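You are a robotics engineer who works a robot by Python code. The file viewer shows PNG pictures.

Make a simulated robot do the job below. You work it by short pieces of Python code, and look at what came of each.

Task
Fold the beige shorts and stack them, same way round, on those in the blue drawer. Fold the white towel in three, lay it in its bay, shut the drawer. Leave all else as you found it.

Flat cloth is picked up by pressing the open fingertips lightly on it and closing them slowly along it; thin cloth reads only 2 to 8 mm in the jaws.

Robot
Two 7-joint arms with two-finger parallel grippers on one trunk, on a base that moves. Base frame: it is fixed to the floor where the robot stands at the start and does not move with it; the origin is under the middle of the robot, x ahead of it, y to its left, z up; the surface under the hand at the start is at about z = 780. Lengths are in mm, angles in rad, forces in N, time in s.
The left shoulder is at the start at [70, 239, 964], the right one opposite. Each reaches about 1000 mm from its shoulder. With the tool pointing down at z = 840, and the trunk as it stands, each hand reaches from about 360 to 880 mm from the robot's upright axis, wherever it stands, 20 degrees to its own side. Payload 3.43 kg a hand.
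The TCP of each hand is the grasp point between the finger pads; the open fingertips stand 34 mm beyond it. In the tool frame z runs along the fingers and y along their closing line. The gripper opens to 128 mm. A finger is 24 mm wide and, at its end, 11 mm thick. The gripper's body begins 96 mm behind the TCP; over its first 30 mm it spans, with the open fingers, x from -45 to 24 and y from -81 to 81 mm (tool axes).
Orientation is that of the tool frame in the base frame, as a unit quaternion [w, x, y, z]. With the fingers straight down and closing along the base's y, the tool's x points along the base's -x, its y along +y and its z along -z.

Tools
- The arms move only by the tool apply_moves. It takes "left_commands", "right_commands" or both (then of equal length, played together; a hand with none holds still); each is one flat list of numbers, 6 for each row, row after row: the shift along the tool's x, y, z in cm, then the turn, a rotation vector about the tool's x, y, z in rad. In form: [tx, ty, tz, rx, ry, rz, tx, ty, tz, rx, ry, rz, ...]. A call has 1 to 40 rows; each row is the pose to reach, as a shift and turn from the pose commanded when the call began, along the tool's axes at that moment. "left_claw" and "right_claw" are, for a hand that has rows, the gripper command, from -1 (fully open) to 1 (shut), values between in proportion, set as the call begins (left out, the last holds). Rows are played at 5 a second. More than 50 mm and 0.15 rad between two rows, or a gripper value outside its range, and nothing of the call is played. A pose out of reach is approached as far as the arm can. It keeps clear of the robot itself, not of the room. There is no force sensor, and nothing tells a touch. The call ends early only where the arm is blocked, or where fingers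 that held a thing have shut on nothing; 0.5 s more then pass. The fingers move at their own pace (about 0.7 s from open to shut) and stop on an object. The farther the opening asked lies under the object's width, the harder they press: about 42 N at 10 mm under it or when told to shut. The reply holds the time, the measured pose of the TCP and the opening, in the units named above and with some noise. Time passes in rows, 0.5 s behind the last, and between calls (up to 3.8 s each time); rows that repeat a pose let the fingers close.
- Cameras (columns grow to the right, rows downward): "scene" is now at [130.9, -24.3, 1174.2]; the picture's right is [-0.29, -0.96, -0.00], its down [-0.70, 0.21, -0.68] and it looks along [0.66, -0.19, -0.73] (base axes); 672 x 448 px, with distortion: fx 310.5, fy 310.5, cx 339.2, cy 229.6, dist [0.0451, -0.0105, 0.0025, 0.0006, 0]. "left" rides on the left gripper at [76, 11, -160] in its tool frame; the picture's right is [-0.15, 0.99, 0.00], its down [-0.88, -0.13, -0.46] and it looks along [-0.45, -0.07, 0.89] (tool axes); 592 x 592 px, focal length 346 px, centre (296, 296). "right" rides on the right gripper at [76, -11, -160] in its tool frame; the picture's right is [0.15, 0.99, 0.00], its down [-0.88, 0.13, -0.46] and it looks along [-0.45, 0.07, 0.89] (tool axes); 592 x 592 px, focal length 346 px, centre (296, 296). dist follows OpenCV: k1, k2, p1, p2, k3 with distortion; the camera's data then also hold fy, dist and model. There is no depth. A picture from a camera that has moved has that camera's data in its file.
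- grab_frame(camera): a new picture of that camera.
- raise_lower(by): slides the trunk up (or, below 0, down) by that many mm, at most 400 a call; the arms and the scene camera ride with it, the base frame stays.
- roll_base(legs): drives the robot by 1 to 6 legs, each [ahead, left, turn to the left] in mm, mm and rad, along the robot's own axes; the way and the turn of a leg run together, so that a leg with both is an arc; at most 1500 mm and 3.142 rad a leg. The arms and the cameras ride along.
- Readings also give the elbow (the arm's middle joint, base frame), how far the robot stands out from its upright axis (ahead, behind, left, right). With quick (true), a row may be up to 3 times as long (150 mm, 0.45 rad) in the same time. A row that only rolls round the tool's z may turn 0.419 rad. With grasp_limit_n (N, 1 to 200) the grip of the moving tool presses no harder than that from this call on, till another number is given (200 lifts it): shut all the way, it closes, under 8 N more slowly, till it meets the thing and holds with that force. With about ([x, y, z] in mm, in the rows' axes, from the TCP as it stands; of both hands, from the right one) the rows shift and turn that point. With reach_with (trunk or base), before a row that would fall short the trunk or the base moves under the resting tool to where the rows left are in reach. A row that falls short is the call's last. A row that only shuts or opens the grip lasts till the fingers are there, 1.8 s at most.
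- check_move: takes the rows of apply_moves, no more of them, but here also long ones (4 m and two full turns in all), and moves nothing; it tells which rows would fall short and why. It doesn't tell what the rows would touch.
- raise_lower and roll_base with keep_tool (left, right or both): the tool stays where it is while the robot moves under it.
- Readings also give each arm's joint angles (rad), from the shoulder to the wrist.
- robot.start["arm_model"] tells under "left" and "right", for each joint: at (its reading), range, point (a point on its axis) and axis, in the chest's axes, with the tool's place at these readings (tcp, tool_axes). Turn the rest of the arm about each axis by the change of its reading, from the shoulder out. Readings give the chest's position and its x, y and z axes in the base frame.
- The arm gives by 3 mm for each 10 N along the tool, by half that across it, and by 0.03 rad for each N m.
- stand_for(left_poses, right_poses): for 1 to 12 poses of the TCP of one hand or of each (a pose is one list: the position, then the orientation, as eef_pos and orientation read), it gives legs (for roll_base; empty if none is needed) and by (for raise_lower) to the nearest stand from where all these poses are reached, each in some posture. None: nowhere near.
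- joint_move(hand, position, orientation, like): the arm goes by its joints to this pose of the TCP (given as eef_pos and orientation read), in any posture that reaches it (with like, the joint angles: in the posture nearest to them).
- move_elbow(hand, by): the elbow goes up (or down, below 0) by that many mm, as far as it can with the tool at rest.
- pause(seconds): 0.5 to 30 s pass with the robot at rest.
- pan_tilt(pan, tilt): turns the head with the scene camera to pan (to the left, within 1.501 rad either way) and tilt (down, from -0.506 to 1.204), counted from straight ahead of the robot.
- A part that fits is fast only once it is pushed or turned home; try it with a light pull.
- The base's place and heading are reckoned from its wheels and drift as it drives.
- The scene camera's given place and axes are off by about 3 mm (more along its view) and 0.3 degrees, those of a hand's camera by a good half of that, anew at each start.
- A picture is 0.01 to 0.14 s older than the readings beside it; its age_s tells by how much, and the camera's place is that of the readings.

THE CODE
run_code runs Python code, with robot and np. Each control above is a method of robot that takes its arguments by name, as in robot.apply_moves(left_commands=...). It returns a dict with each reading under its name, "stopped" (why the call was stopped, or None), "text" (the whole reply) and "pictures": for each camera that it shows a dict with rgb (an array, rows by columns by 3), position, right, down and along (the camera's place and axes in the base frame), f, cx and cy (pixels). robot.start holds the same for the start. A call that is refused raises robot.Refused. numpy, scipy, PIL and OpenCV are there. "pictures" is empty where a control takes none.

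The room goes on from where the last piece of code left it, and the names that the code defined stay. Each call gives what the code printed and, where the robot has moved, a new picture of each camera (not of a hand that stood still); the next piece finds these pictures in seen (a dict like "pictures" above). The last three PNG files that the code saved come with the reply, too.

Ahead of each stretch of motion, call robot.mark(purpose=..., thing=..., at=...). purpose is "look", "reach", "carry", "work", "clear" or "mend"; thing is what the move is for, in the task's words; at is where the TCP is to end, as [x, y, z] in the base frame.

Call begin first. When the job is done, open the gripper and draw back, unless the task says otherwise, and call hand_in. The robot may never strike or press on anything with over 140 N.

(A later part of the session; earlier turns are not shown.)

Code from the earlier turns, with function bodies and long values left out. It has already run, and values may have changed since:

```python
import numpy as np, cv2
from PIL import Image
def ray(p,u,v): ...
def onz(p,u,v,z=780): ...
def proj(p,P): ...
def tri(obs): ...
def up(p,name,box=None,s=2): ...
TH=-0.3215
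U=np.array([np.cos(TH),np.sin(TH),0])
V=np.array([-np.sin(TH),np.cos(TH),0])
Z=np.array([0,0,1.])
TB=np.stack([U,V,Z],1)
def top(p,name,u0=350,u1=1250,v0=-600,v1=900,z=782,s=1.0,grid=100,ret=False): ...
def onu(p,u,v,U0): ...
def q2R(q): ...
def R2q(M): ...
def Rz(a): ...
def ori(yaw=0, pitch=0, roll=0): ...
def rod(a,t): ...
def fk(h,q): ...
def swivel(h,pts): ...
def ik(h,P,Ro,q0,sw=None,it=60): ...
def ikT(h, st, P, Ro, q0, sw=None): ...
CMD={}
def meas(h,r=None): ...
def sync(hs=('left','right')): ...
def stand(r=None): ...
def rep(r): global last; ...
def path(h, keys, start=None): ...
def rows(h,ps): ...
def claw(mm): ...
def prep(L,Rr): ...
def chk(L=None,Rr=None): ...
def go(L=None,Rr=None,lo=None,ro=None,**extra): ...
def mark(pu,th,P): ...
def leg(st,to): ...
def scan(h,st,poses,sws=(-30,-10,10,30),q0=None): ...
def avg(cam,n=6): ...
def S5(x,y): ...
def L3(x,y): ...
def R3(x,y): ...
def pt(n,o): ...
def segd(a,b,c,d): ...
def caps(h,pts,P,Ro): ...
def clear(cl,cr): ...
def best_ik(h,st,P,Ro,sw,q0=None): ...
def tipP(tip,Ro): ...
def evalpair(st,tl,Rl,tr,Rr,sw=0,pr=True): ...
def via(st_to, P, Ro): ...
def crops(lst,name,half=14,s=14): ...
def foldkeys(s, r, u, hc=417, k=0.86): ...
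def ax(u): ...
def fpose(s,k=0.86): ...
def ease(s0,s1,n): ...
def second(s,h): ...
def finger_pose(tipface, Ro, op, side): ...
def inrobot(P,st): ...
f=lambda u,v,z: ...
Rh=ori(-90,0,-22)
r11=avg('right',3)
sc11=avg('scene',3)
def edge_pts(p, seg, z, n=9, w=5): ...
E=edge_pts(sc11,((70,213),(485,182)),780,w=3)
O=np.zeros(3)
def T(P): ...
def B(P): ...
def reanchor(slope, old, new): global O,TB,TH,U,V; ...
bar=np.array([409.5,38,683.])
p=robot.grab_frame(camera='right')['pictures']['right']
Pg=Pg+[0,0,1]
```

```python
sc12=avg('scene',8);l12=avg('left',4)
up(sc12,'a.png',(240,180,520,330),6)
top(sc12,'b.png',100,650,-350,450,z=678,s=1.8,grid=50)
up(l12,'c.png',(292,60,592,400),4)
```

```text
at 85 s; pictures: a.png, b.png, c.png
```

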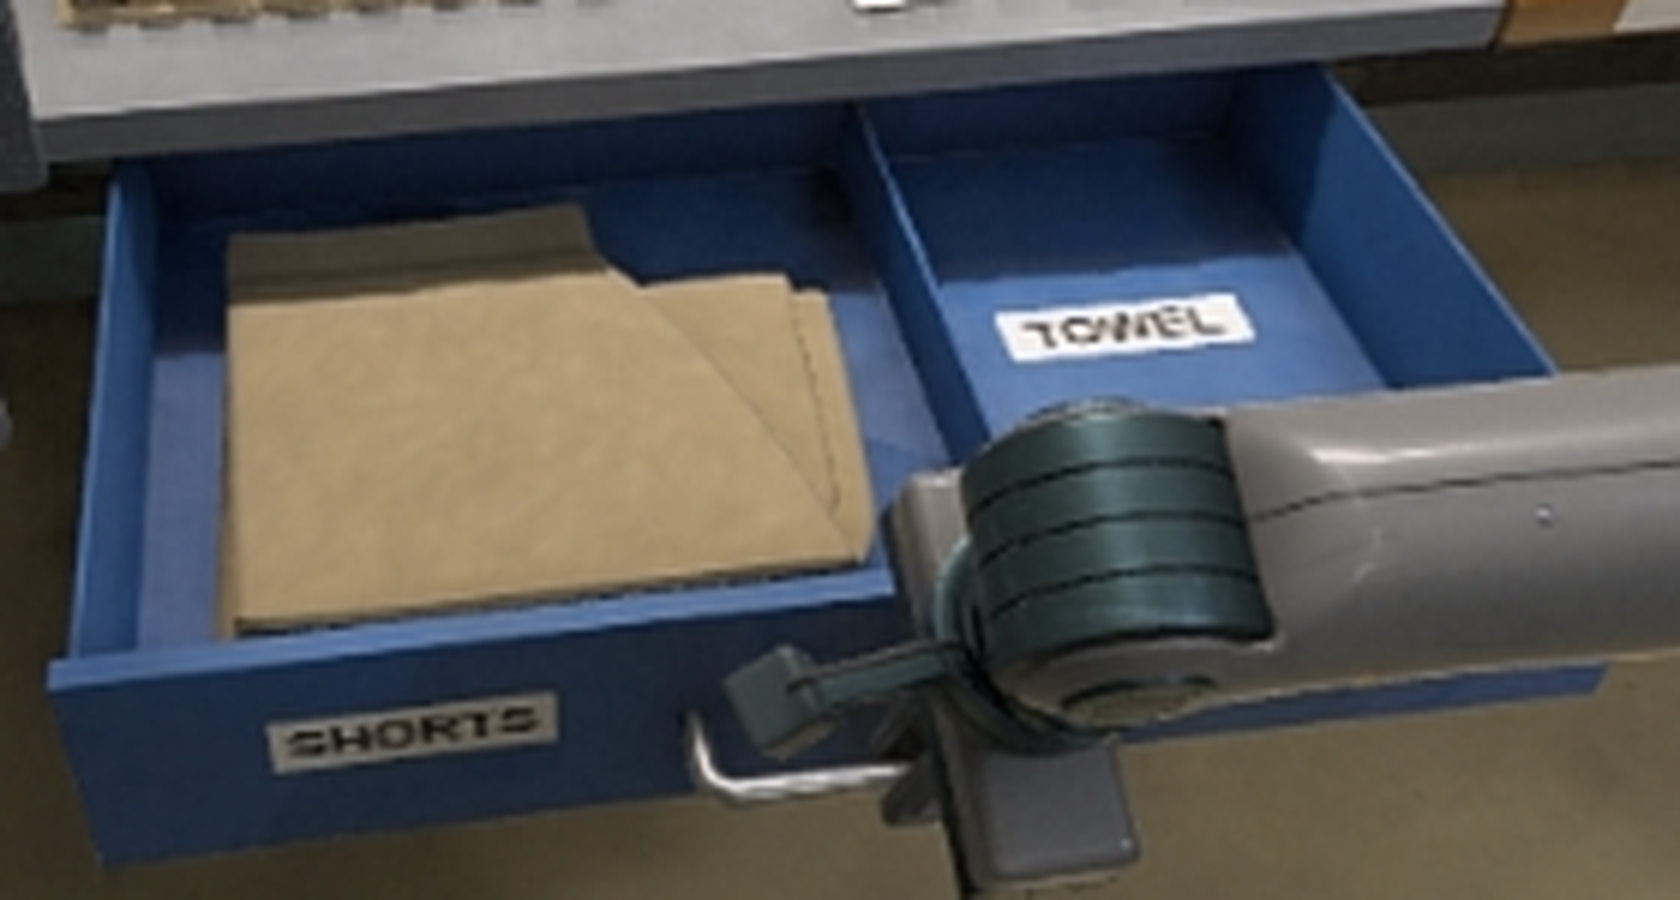

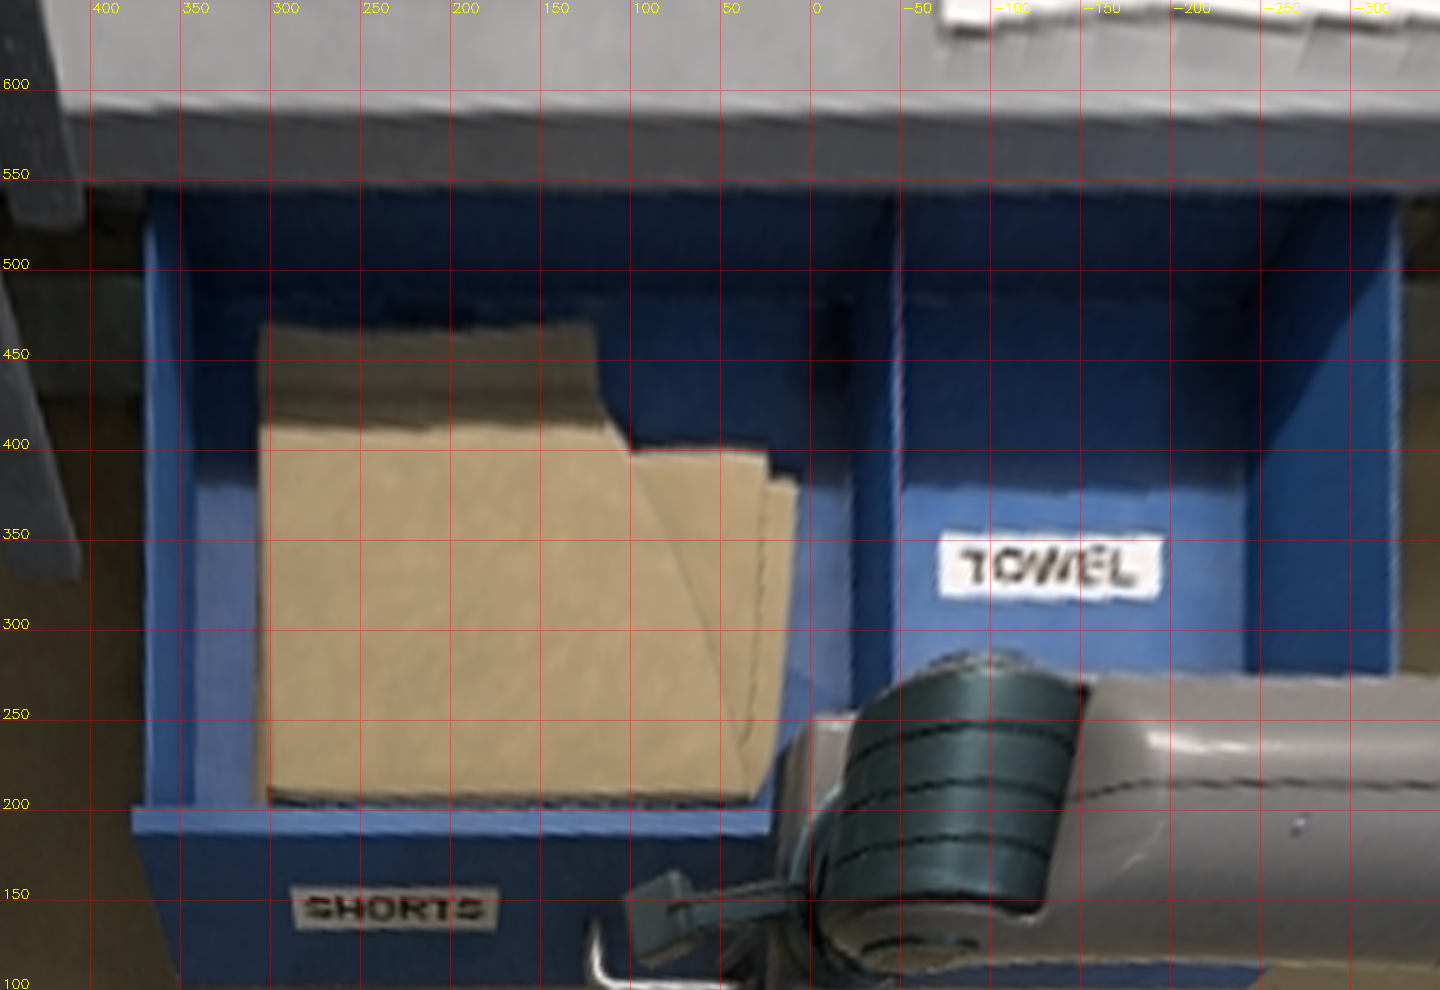

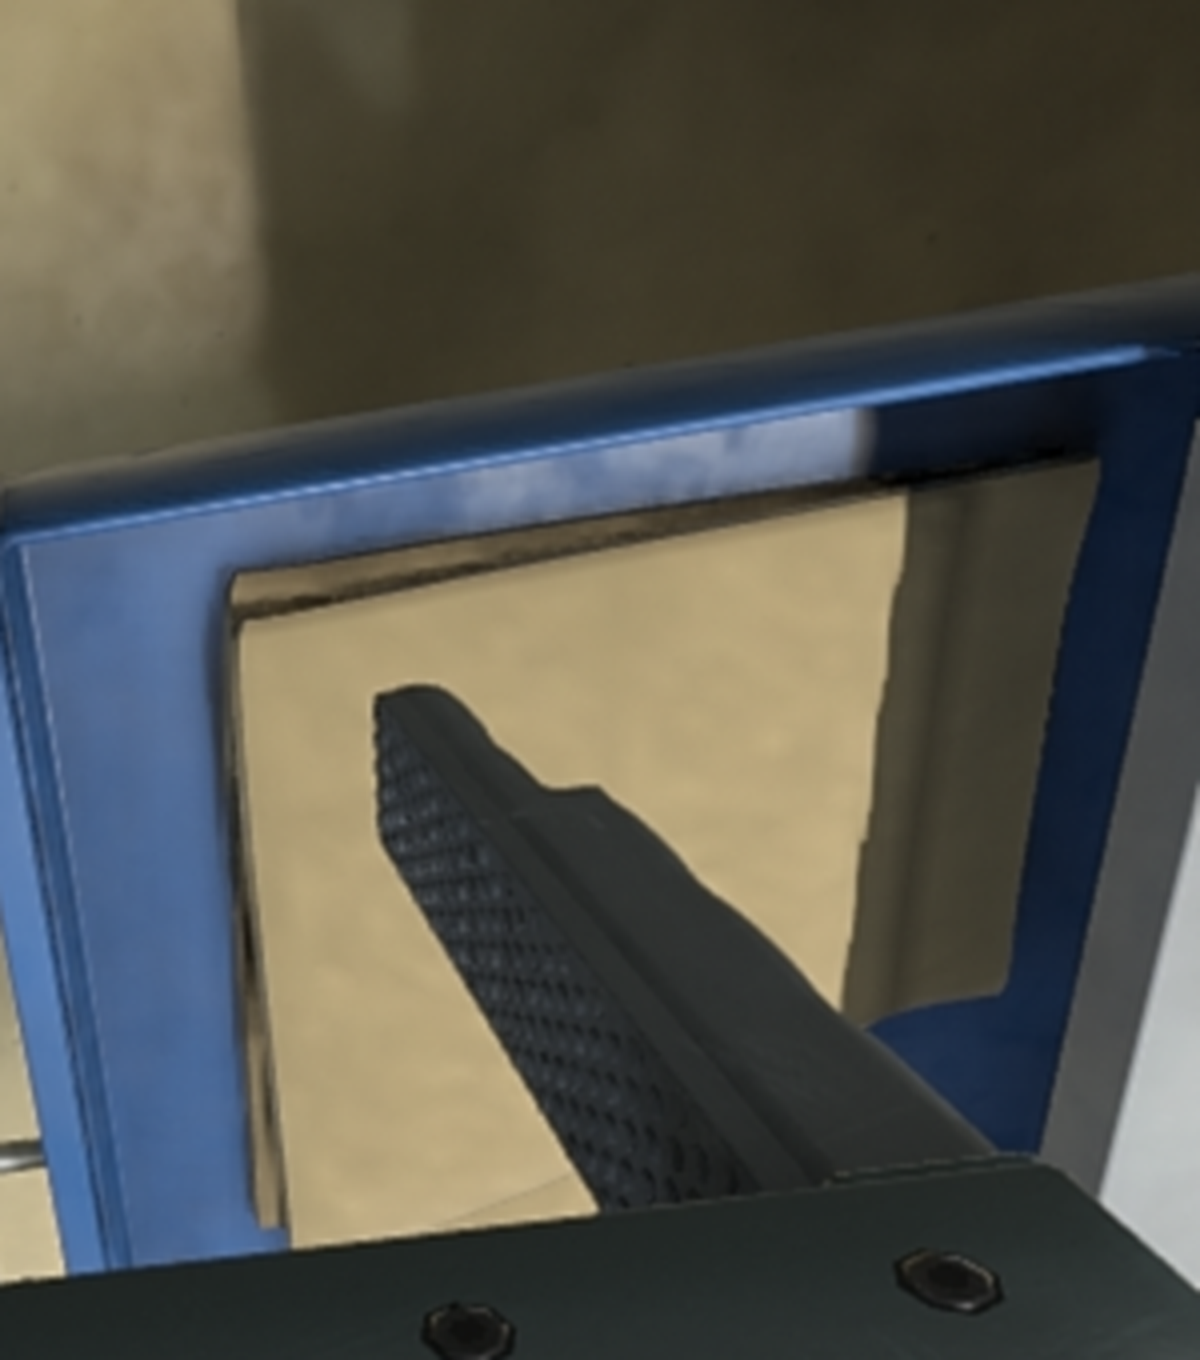

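```python
def S6(x,y): return (sc12,240+x/6-0.42,180+y/6-0.42)
def L4(x,y): return (l12,292+x/4-0.38,60+y/4-0.38)
pt('waist left',[S6(228,236),L4(1098,458)]);pt('waist right',[S6(580,205),L4(1005,993)]);pt('front left',[S6(237,620),L4(240,625)])
opened=315
mark("work","blue drawer",Pg-[365,0,0])
while opened<365:
    opened+=12.5
    r=go(Rr=[(2,Pg-[opened,0,0],Rh)])
    P,Ro=meas('right');d=P-CMD['right'][0]
    if d[0]>2.5 or r['right_opening']>13.5 or r['stopped']: print('resists');break
print(opened)
```

```text
waist left [477.2 307.7 670.6] [array([-0.1,  0.2]), array([0.5, 0.5])]
waist right [480.6 118.7 668.5] [array([ 0., -0.]), array([-0.1, -0. ])]
front left [215.1 300.8 674.8] [array([ 0.2, -0.1]), array([-0.2, -0.3])]
t 85.8 stopped None stand [-446.7  232.9   -1.2 1083. ] out [660.0, 300.0, 500.0, 590.0]
  left [150.6 345.1 950.2] dev [ 0.4  0.  -0.3] ang 0.000 open 109.6 elb [  15.  655. 1146.] q [ 1.73  0.54 -1.51  1.78  1.73 -1.68 -0.31]
  right [ 75.5  38.4 700.4] dev [ 0.2  0.4 -0.3] ang 0.005 open 11.9 elb [ -75. -290.  974.] q [ 1.24  0.78 -1.69  2.25 -2.37  1.43 -0.04]
["right joints allow a turn about the tool's z of: [3.84, -3.491]"]
t 86.8 stopped None stand [-446.7  232.9   -1.2 1083. ] out [660.0, 300.0, 500.0, 590.0]
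  left [150.8 345.1 950.1] dev [ 0.6  0.  -0.4] ang 0.000 open 109.6 elb [  15.  655. 1146.] q [ 1.73  0.54 -1.51  1.78  1.73 -1.68 -0.31]
  right [ 63.   38.4 700.4] dev [ 0.2  0.4 -0.3] ang 0.005 open 11.9 elb [ -78. -293.  971.] q [ 1.23  0.78 -1.69  2.28 -2.39  1.45 -0.01]
["right joints allow a turn about the tool's z of: [3.84, -3.491]"]
t 87.6 stopped None stand [-446.7  232.9   -1.2 1083. ] out [660.0, 300.0, 500.0, 590.0]
  left [150.7 344.9 950.2] dev [ 0.5 -0.1 -0.3] ang 0.000 open 109.6 elb [  15.  655. 1147.] q [ 1.73  0.54 -1.51  1.78  1.73 -1.68 -0.31]
  right [ 50.5  38.5 700.4] dev [ 0.3  0.5 -0.3] ang 0.007 open 11.9 elb [ -80. -294.  968.] q [ 1.22  0.79 -1.7   2.32 -2.4   1.47  0.01]
["right joints allow a turn about the tool's z of: [3.665, -3.491]"]
t 88.4 stopped None stand [-446.7  232.9   -1.2 1083.8] out [660.0, 300.0, 500.0, 600.0]
  left [150.6 345.2 950.1] dev [ 0.5  0.2 -0.4] ang 0.000 open 109.6 elb [  15.  655. 1147.] q [ 1.73  0.54 -1.51  1.78  1.73 -1.68 -0.31]
  right [ 38.   38.5 700.4] dev [ 0.3  0.5 -0.3] ang 0.007 open 11.9 elb [ -82. -295.  969.] q [ 1.22  0.79 -1.72  2.35 -2.42  1.48  0.04]
["right joints allow a turn about the tool's z of: [3.665, -3.665]"]
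365.0
at 88 s; pictures: scene, right
```

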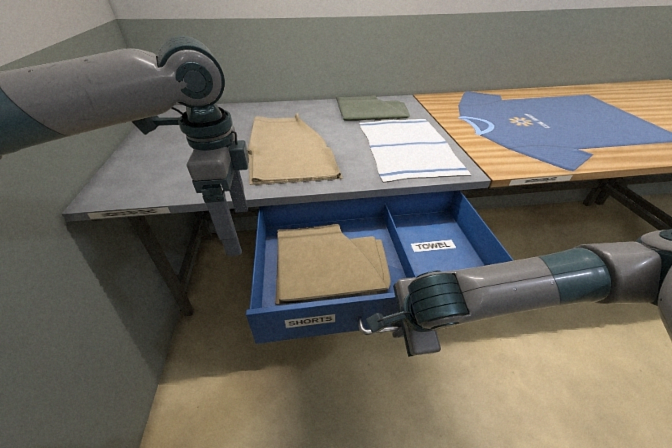

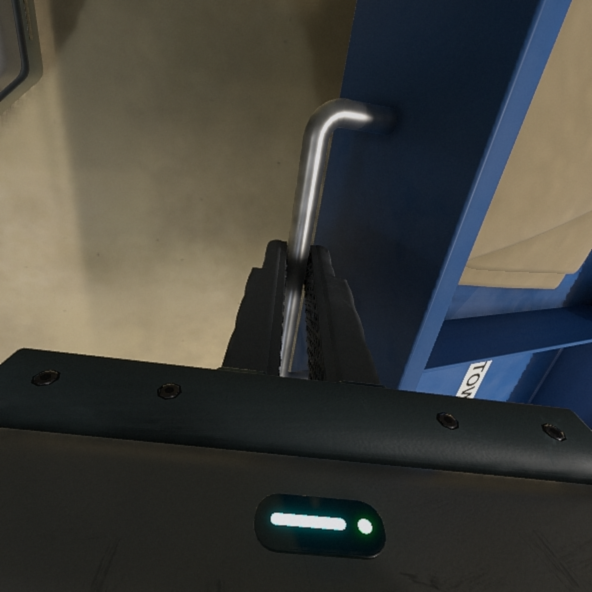

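```python
ST3=(-15,275,0)
Rp=ori(-90,0,0)
PL,RL=via(ST3,(745,378,905),Rp);PR,RR=via(ST3,(745,175,905),Rp)
evalpair((-15,275,0,1084),(748,378,785),Rp,(748,175,785),Rp);evalpair((-15,275,0,1084),(748,378,1030),Rp,(748,175,1030),Rp)
P0=CMD['right'][0]
mark("clear","blue drawer handle",P0-60*Rh[:,2])
r=go(Rr=[(1,P0,Rh)],ro=28)
kR=[(4,P0-55*Rh[:,2],Rh),(5,(70,70,860),ori(-90.5,0,-12)),(9,PR,RR)]
kL=[(18,PL,RL)]
chk(kL,kR)
mark("reach","beige shorts, middle line",(745,175,905))
r=go(kL,kR,lo=72)
```

```text
(-15, 275, 0, 1084) L e0 m0.47 q[ 1.5  0.2 -1.6  1.   1.5 -1.5 -0.8] R e0 m0.47 q[ 1.5  0.2 -1.6  1.  -1.6  1.5 -0.8] wall 201 clr 38
(-15, 275, 0, 1084) L e0 m0.17 q[ 1.9  0.1 -1.5  0.7  1.7 -1.8 -0.9] R e0 m0.17 q[ 1.8  0.1 -1.5  0.7 -1.4  1.8 -0.9] wall 243 clr 38
t 89.1 stopped None stand [-446.7  232.8   -1.2 1083.8] out [660.0, 300.0, 500.0, 600.0]
  left [150.7 344.7 950.1] dev [ 0.5 -0.3 -0.4] ang 0.000 open 109.6 elb [  15.  655. 1147.] q [ 1.73  0.54 -1.51  1.77  1.73 -1.68 -0.31]
  right [ 37.5  37.9 700.5] dev [-0.3 -0.1 -0.2] ang 0.007 open 27.9 elb [ -82. -296.  969.] q [ 1.22  0.79 -1.72  2.35 -2.42  1.48  0.04]
["right joints allow a turn about the tool's z of: [3.665, -3.665]"]
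every row is in reach
t 93.1 stopped None stand [-446.7  232.9   -1.2 1081.3] out [820.0, 300.0, 390.0, 390.0]
  left [316.1 321.  904.4] dev [ 0.9  0.7 -0.6] ang 0.007 open 71.5 elb [  55.  542. 1118.] q [ 1.66  0.26 -1.55  1.04  1.62 -1.64 -0.78]
  right [310.6 117.5 904.4] dev [-0.5  0.1 -0.6] ang 0.006 open 27.9 elb [  42.  -91. 1105.] q [ 1.62  0.25 -1.47  1.04 -1.59  1.69 -0.78]
["left joints allow a turn about the tool's z of: [2.094, -3.84]", "right joints allow a turn about the tool's z of: [3.665, -2.094]"]
at 93 s; pictures: scene, right, left
```

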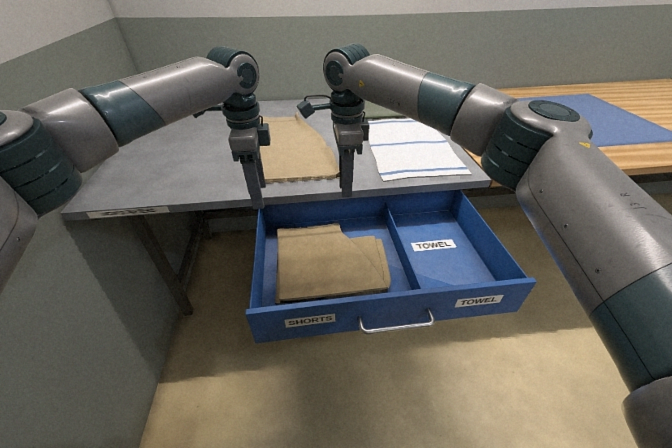

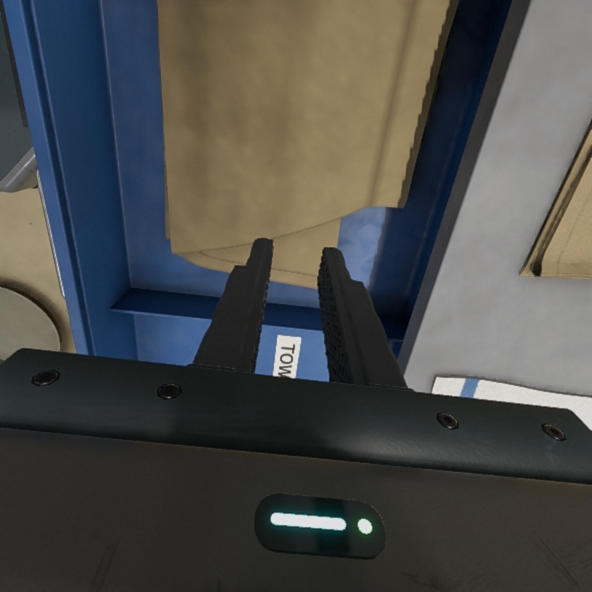

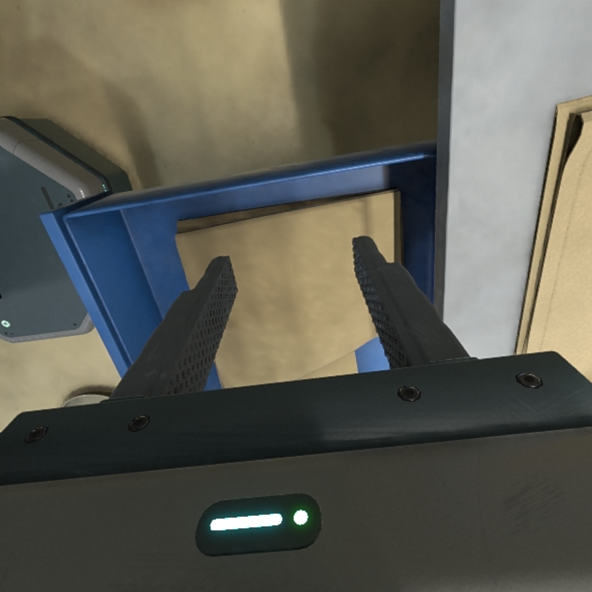

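```python
sc13=avg('scene',6);l13=avg('left',3);r13=avg('right',3)
up(r13,'a.png',(0,150,440,420),3)
up(sc13,'b.png',(240,180,550,350),5)
for z in (0,200,300,450,600): print(z,[T(onz(r13,*uv,z)).round() for uv in [(0,287),(45,310),(66,347)]],[T(onz(l13,*uv,z)).round() for uv in [(66,402),(100,391)]])
pt('stack front right',[(r13,172,252),(sc13,388,288)])
pt('waist right',[(r13,402,207),(sc13,338,224)])
pt('waist left',[(l13,393,192),(sc13,277,229)])
pt('front left',[(l13,177,235),(sc13,278,301)])
pt('label',[(r13,277,335),(sc13,413,251)]);pt('label',[(r13,301,337),(sc13,410,243)])
pt('divider front top',[(r13,111,309),(sc13,414,289)])
pt('front TL',[(l13,40,216),(sc13,246,313)])
```

```text
0 [array([-649., -448.,    0.]), array([-513., -522.,    0.]), array([-468., -677.,    0.])] [array([-771., -480.,    0.]), array([-609., -447.,    0.])]
200 [array([-470., -327.,  200.]), array([-360., -387.,  200.]), array([-323., -514.,  200.])] [array([-565., -315.,  200.]), array([-432., -288.,  200.])]
300 [array([-381., -267.,  300.]), array([-284., -320.,  300.]), array([-251., -432.,  300.])] [array([-461., -233.,  300.]), array([-344., -209.,  300.])]
450 [array([-247., -176.,  450.]), array([-169., -219.,  450.]), array([-142., -309.,  450.])] [array([-306., -109.,  450.]), array([-212.,  -90.,  450.])]
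600 [array([-113.,  -86.,  600.]), array([ -54., -118.,  600.]), array([ -34., -186.,  600.])] [array([-151.,   15.,  600.]), array([-80.,  29., 600.])]
stack front right [167.2  29.1 664.1] [array([-0. ,  0.1]), array([-0.1, -0. ])]
waist right [431.  119.2 665. ] [array([ 0.1, -0.8]), array([ 0.3, -0.1])]
waist left [421.8 308.  675.2] [array([0.1, 0.2]), array([-0.1,  0. ])]
front left [167.8 300.7 665.1] [array([-2. , -3.1]), array([ 1.6, -0.8])]
label [306.7 -87.7 641.8] [array([-0.1, -1.3]), array([ 0.5, -0.4])]
label [342.3 -89.5 639.4] [array([-0. , -0.5]), array([ 0.2, -0.2])]
divider front top [116.  -17.7 722.8] [array([-0.2, -5.3]), array([ 2.2, -1.4])]
front TL [ 84.3 356.3 749.3] [array([-1. , -1.3]), array([ 0.6, -0.2])]
at 93 s; pictures: a.png, b.png
```

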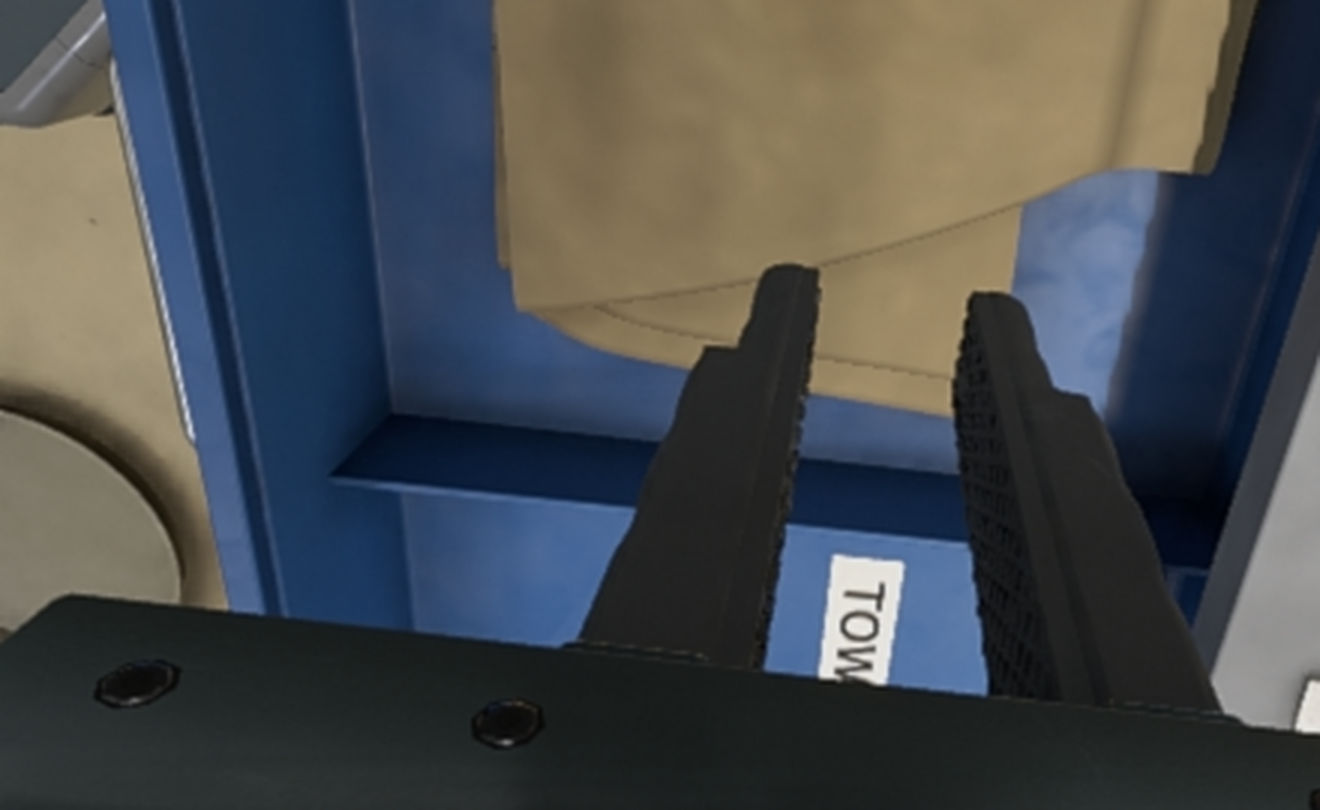

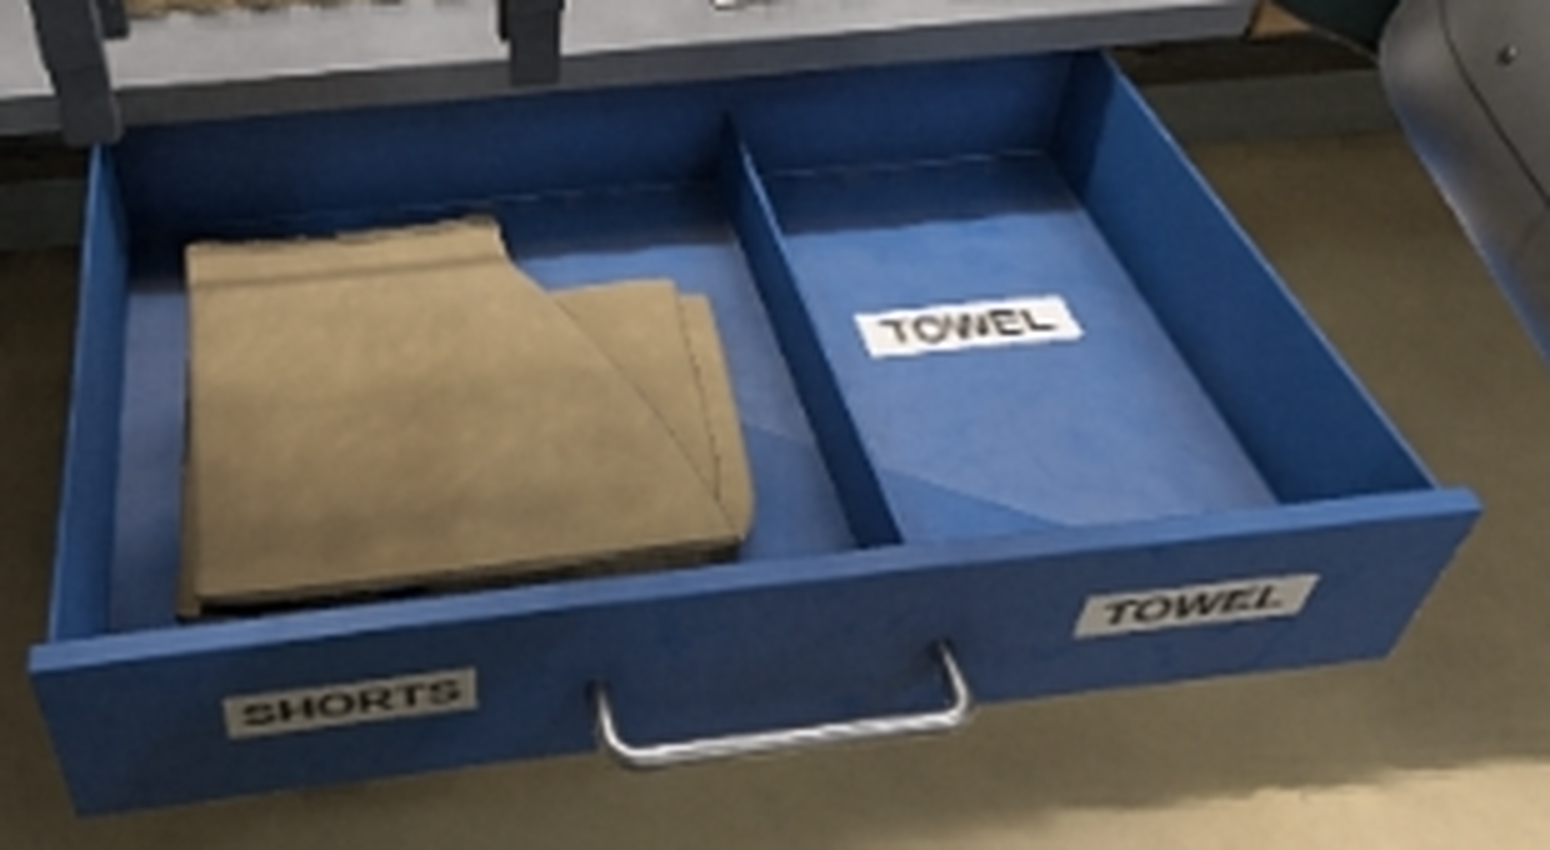

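```python
lg=leg(stand(),ST3);print(lg)
r=robot.roll_base(legs=[lg]);last=r;sync();rep(r)
```

```text
[431.3, 46.5, 0.0205]
t 96.5 stopped None stand [  -4.8  278.8   -0.1 1081.4] out [820.0, 300.0, 390.0, 390.0]
  left [748.3 378.3 906.2] dev [0. 0. 0.] ang 0.000 open 71.5 elb [ 483.  595. 1119.] q [ 1.66  0.26 -1.55  1.05  1.62 -1.64 -0.77]
  right [747.5 175.3 906.1] dev [0. 0. 0.] ang 0.000 open 27.9 elb [ 484.  -39. 1105.] q [ 1.62  0.25 -1.47  1.04 -1.59  1.69 -0.78]
at 97 s; pictures: scene, right, left
```

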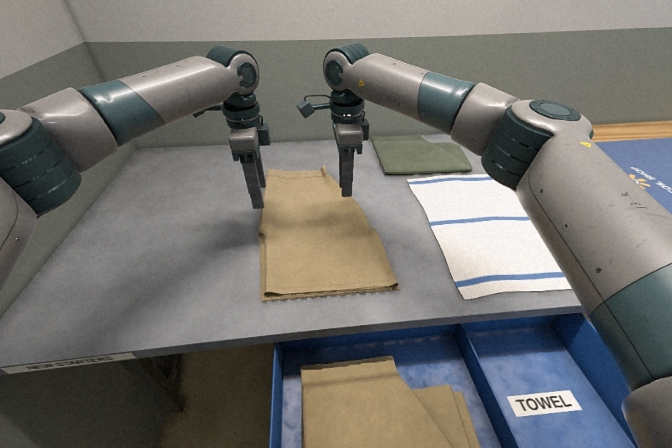

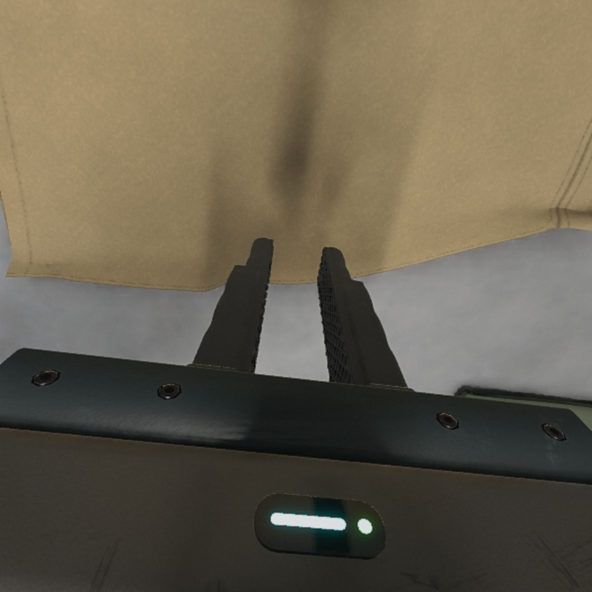

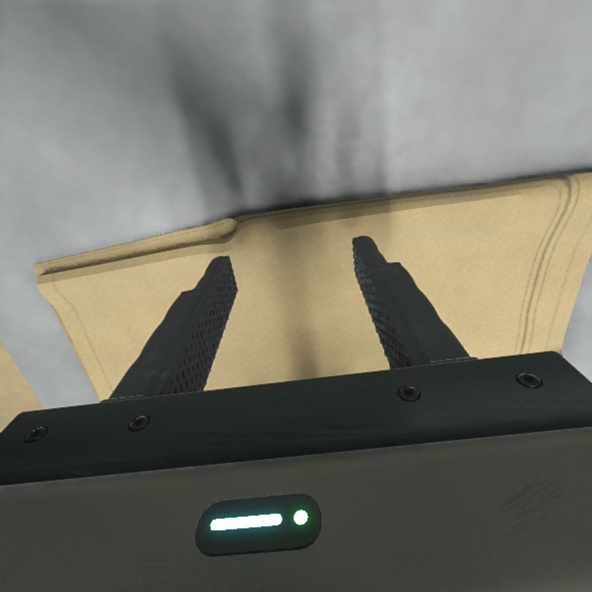

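```python
sc14=avg('scene',6);l14=avg('left',3);r14=avg('right',3)
top(sc14,'a.png',400,1080,-50,500,z=787,s=1.6,grid=50)
top(l14,'b.png',480,1020,250,480,z=786,s=2.2,grid=50)
top(r14,'c.png',480,1020,50,320,z=787,s=2.2,grid=50)
E=edge_pts(sc14,((10,367),(570,308)),780,w=3);print(np.polyfit(E[:,1],E[:,0],1))
pt('hemL',[(l14,34,264),(sc14,262,300)]);pt('hemR',[(r14,7,276),(sc14,399,288)])
```

```text
[  0.007 433.031]
hemL [517.8 373.7 784.7] [array([0.3, 0.4]), array([-0.2,  0.1])]
hemR [507.9  96.9 793.5] [array([-0.2, -2.2]), array([ 0.8, -0.4])]
at 97 s; pictures: a.png, b.png, c.png
```

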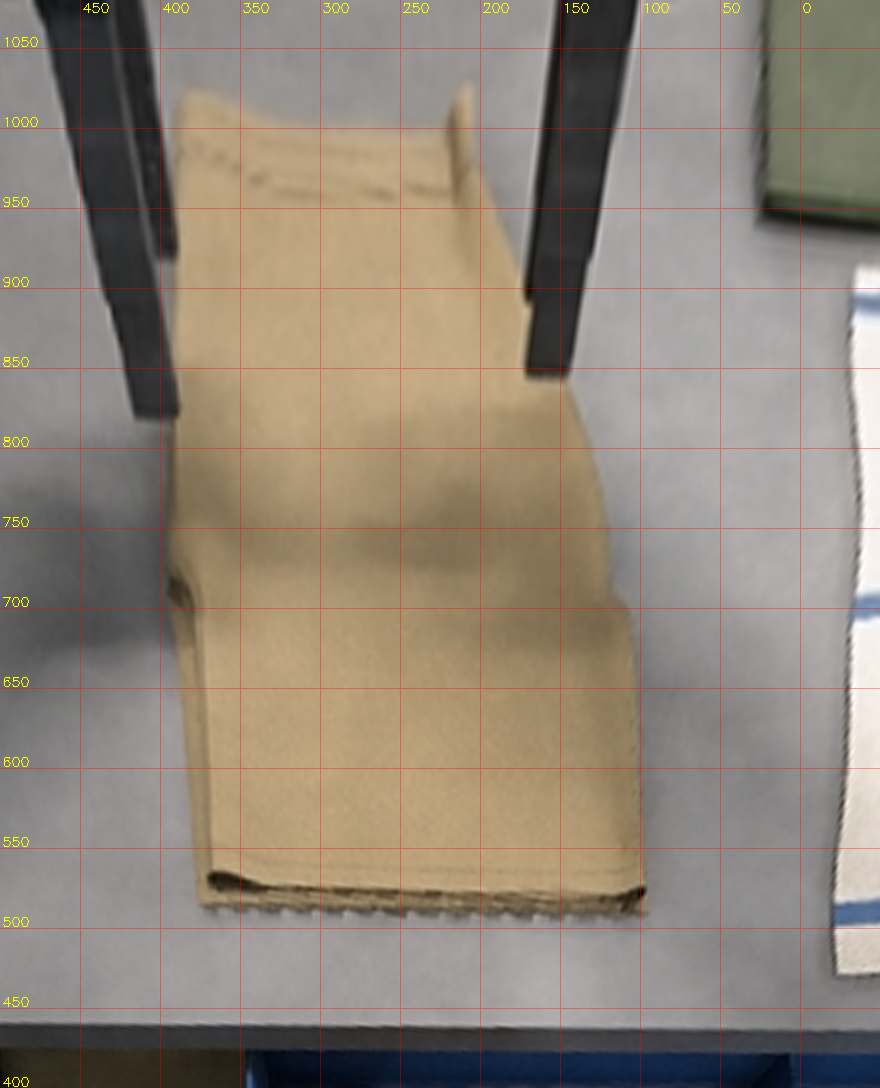

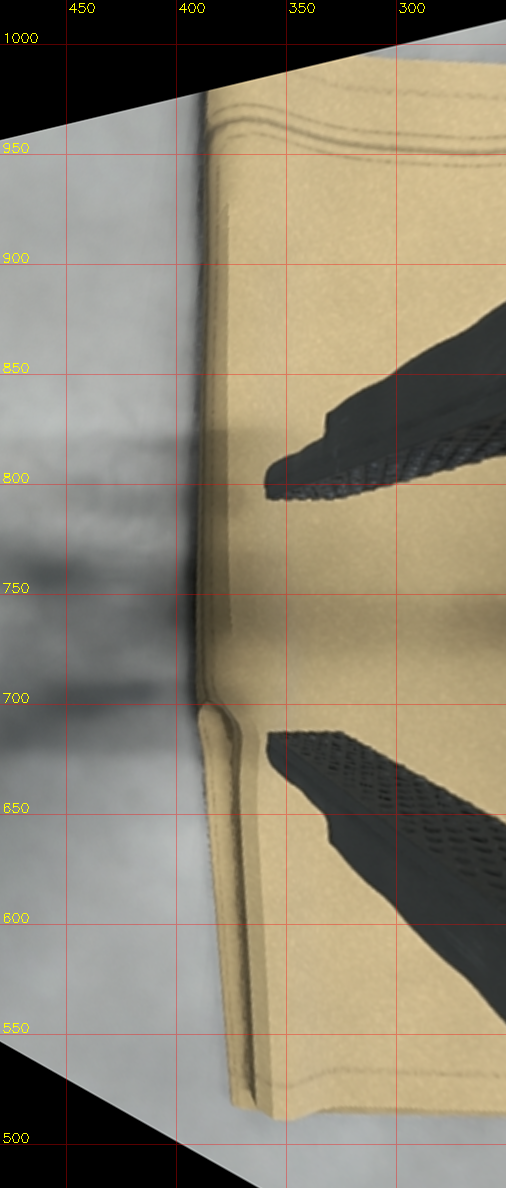

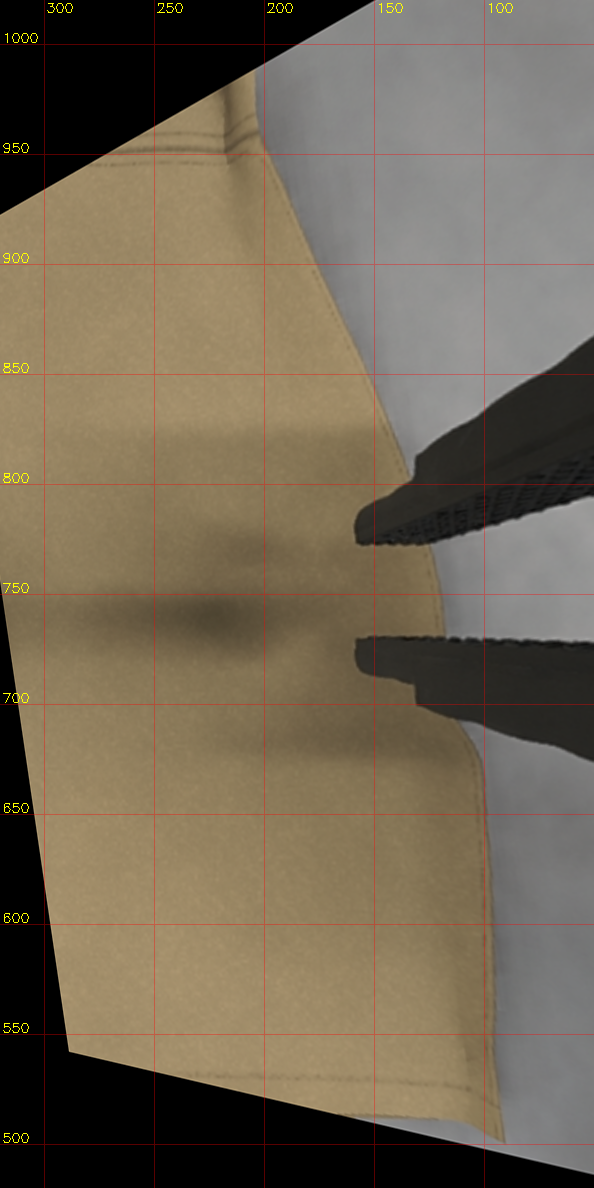

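```python
Rp=ori(-91,0,0)
mL=np.array([747,360,782.]);mR=np.array([743.3,151,782.])
mark("reach","beige shorts, middle line",tipP(mR,Rp))
r=go([(6,tipP(mL+[0,0,16],Rp),Rp),(4,tipP(mL,Rp),Rp)],[(6,tipP(mR+[0,0,16],Rp),Rp),(4,tipP(mR,Rp),Rp)],lo=74,ro=74)
```

```text
t 99.2 stopped None stand [  -4.7  278.8   -0.1 1085.6] out [820.0, 300.0, 380.0, 420.0]
  left [747.6 359.8 818.9] dev [ 0.6 -0.2  2.9] ang 0.005 open 74.1 elb [ 487.  581. 1069.] q [ 1.53  0.23 -1.57  1.03  1.54 -1.54 -0.78]
  right [744.2 150.4 818.5] dev [ 0.9 -0.6  2.5] ang 0.004 open 74.4 elb [ 479.  -63. 1058.] q [ 1.5   0.31 -1.51  1.1  -1.66  1.58 -0.77]
["left joints allow a turn about the tool's z of: [2.094, -3.665]", "right joints allow a turn about the tool's z of: [3.84, -2.094]"]
at 99 s; pictures: scene, right, left
```

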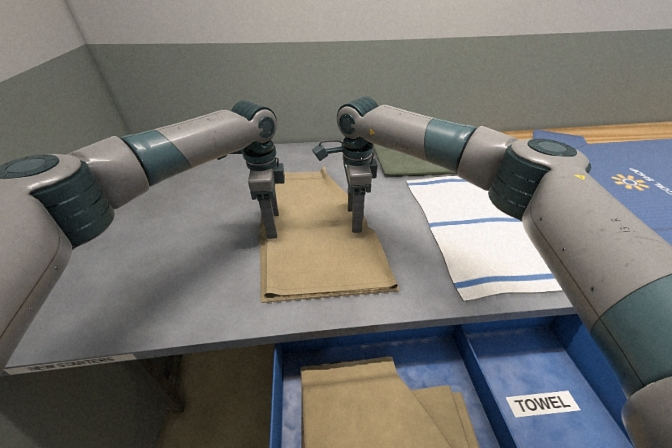

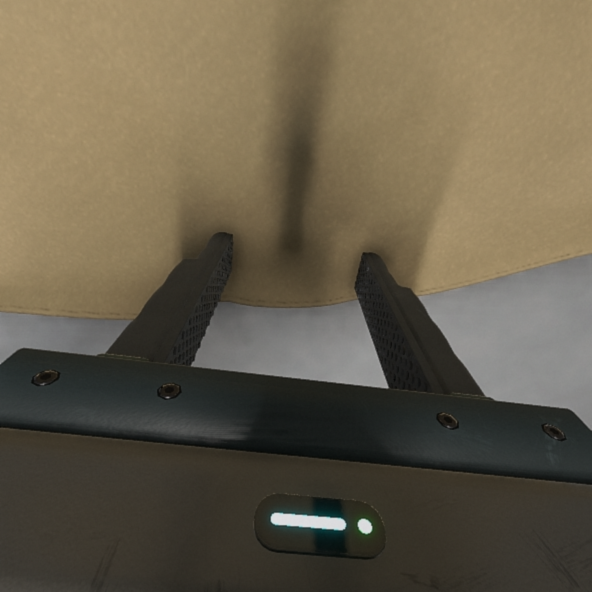

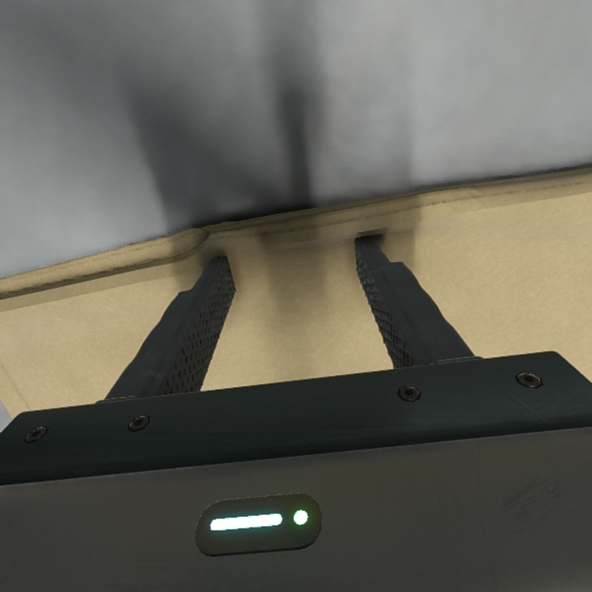

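```python
sc15=seen['scene']
r=go([(2,tipP(mL-[0,0,.5],Rp),Rp),(4,None,None)],[(2,tipP(mR-[0,0,.5],Rp),Rp),(4,None,None)],lo=0,ro=0,grasp_limit_n=7)
p=robot.grab_frame(camera='scene')['pictures']['scene']
a=top(sc15,None,470,640,60,420,z=784,s=3,ret=True);b=top(p,None,470,640,60,420,z=784,s=3,ret=True)
Image.fromarray(np.vstack([a,b])).save('a.png')
```

```text
t 104.6 stopped None stand [  -4.8  278.8   -0.1 1085.5] out [820.0, 300.0, 380.0, 420.0]
  left [747.7 359.2 819.6] dev [ 0.7 -0.8  4.1] ang 0.006 open 19.4 elb [ 488.  581. 1068.] q [ 1.53  0.23 -1.57  1.03  1.54 -1.54 -0.78]
  right [744.4 151.  818.6] dev [ 1.1 -0.   3.1] ang 0.004 open 14.7 elb [ 478.  -64. 1058.] q [ 1.5   0.31 -1.5   1.1  -1.66  1.57 -0.77]
["left joints allow a turn about the tool's z of: [2.094, -3.84]", "right joints allow a turn about the tool's z of: [3.84, -2.094]"]
at 105 s; pictures: scene, right, left, a.png
```

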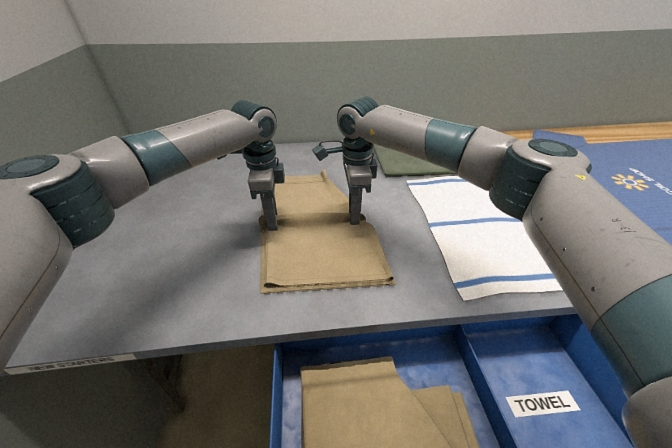

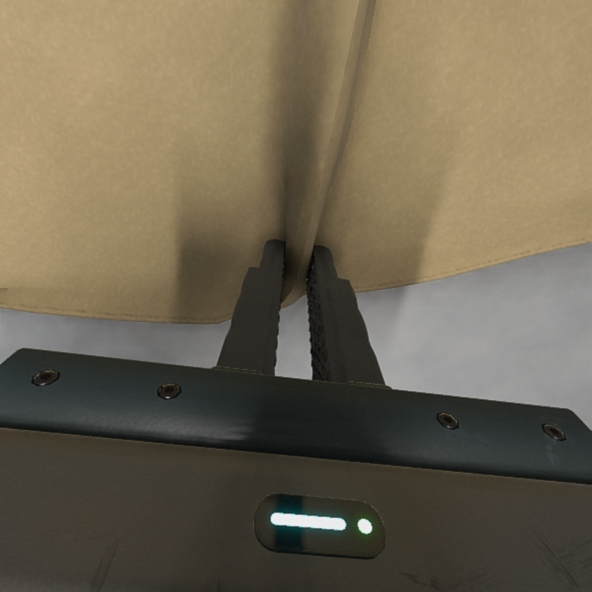

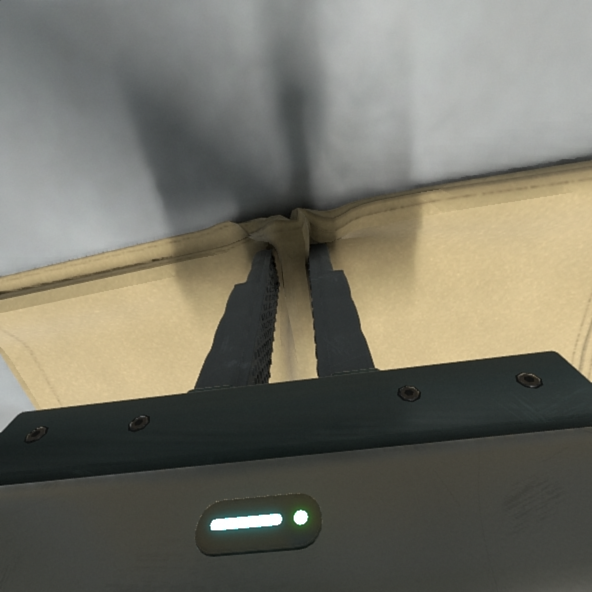

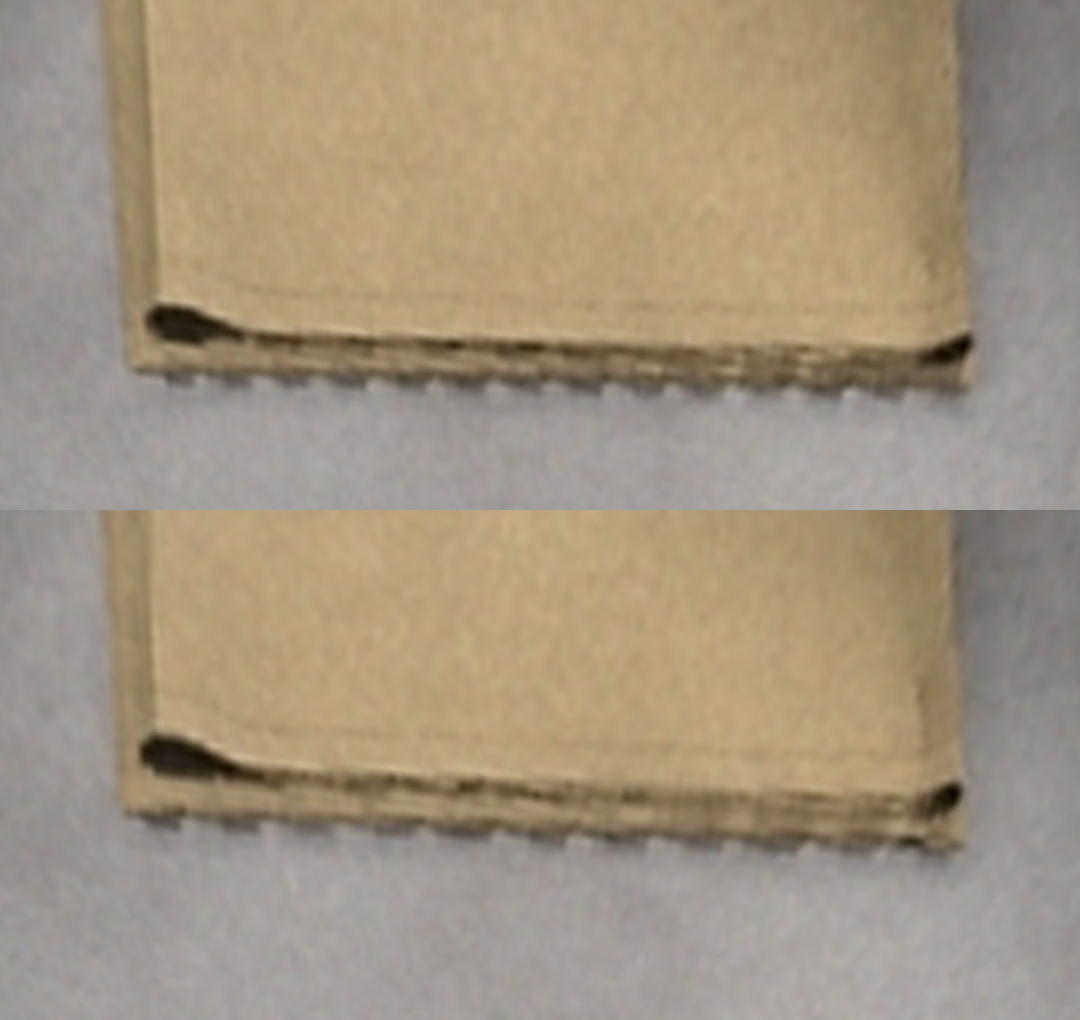

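```python
r=go([(1,tipP(mL+[0,0,1.5],Rp),Rp),(2,None,None)],[(1,tipP(mR+[0,0,1.5],Rp),Rp),(2,None,None)],lo=0,ro=0,grasp_limit_n=22)
hL=mL+[0,0,255];hR=mR+[0,0,255]
mark("work","beige shorts, fold across",tipP(hR,Rp))
kL=[(16,tipP(hL,Rp),Rp)];kR=[(16,tipP(hR,Rp),Rp)]
chk(kL,kR)
r=go(kL,kR)
```

```text
t 105.9 stopped None stand [  -4.7  278.8   -0.1 1085.5] out [820.0, 300.0, 380.0, 420.0]
  left [747.8 359.  820.6] dev [ 0.8 -1.   3.1] ang 0.004 open 11.0 elb [ 488.  581. 1069.] q [ 1.53  0.23 -1.57  1.04  1.54 -1.54 -0.78]
  right [743.6 151.1 819.1] dev [0.3 0.1 1.6] ang 0.007 open 12.1 elb [ 478.  -66. 1058.] q [ 1.5   0.32 -1.5   1.11 -1.66  1.57 -0.77]
["left joints allow a turn about the tool's z of: [2.094, -3.84]", "right joints allow a turn about the tool's z of: [3.84, -2.094]"]
every row is in reach
t 110.3 stopped None stand [  -4.7  278.8   -0.1 1085.9] out [820.0, 300.0, 340.0, 380.0]
  left [ 747.2  359.9 1070.1] dev [ 0.2 -0.1 -0.9] ang 0.003 open 10.3 elb [ 474.  542. 1209.] q [ 1.85  0.14 -1.46  0.8   1.67 -1.86 -0.89]
  right [ 743.9  150.7 1069.9] dev [ 0.6 -0.3 -1.1] ang 0.004 open 8.4 elb [ 469.  -29. 1208.] q [ 1.86  0.23 -1.48  0.89 -1.46  1.86 -0.87]
["left joints allow a turn about the tool's z of: [2.094, -3.84]", "right joints allow a turn about the tool's z of: [3.84, -2.094]"]
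at 110 s; pictures: scene, right, left
```

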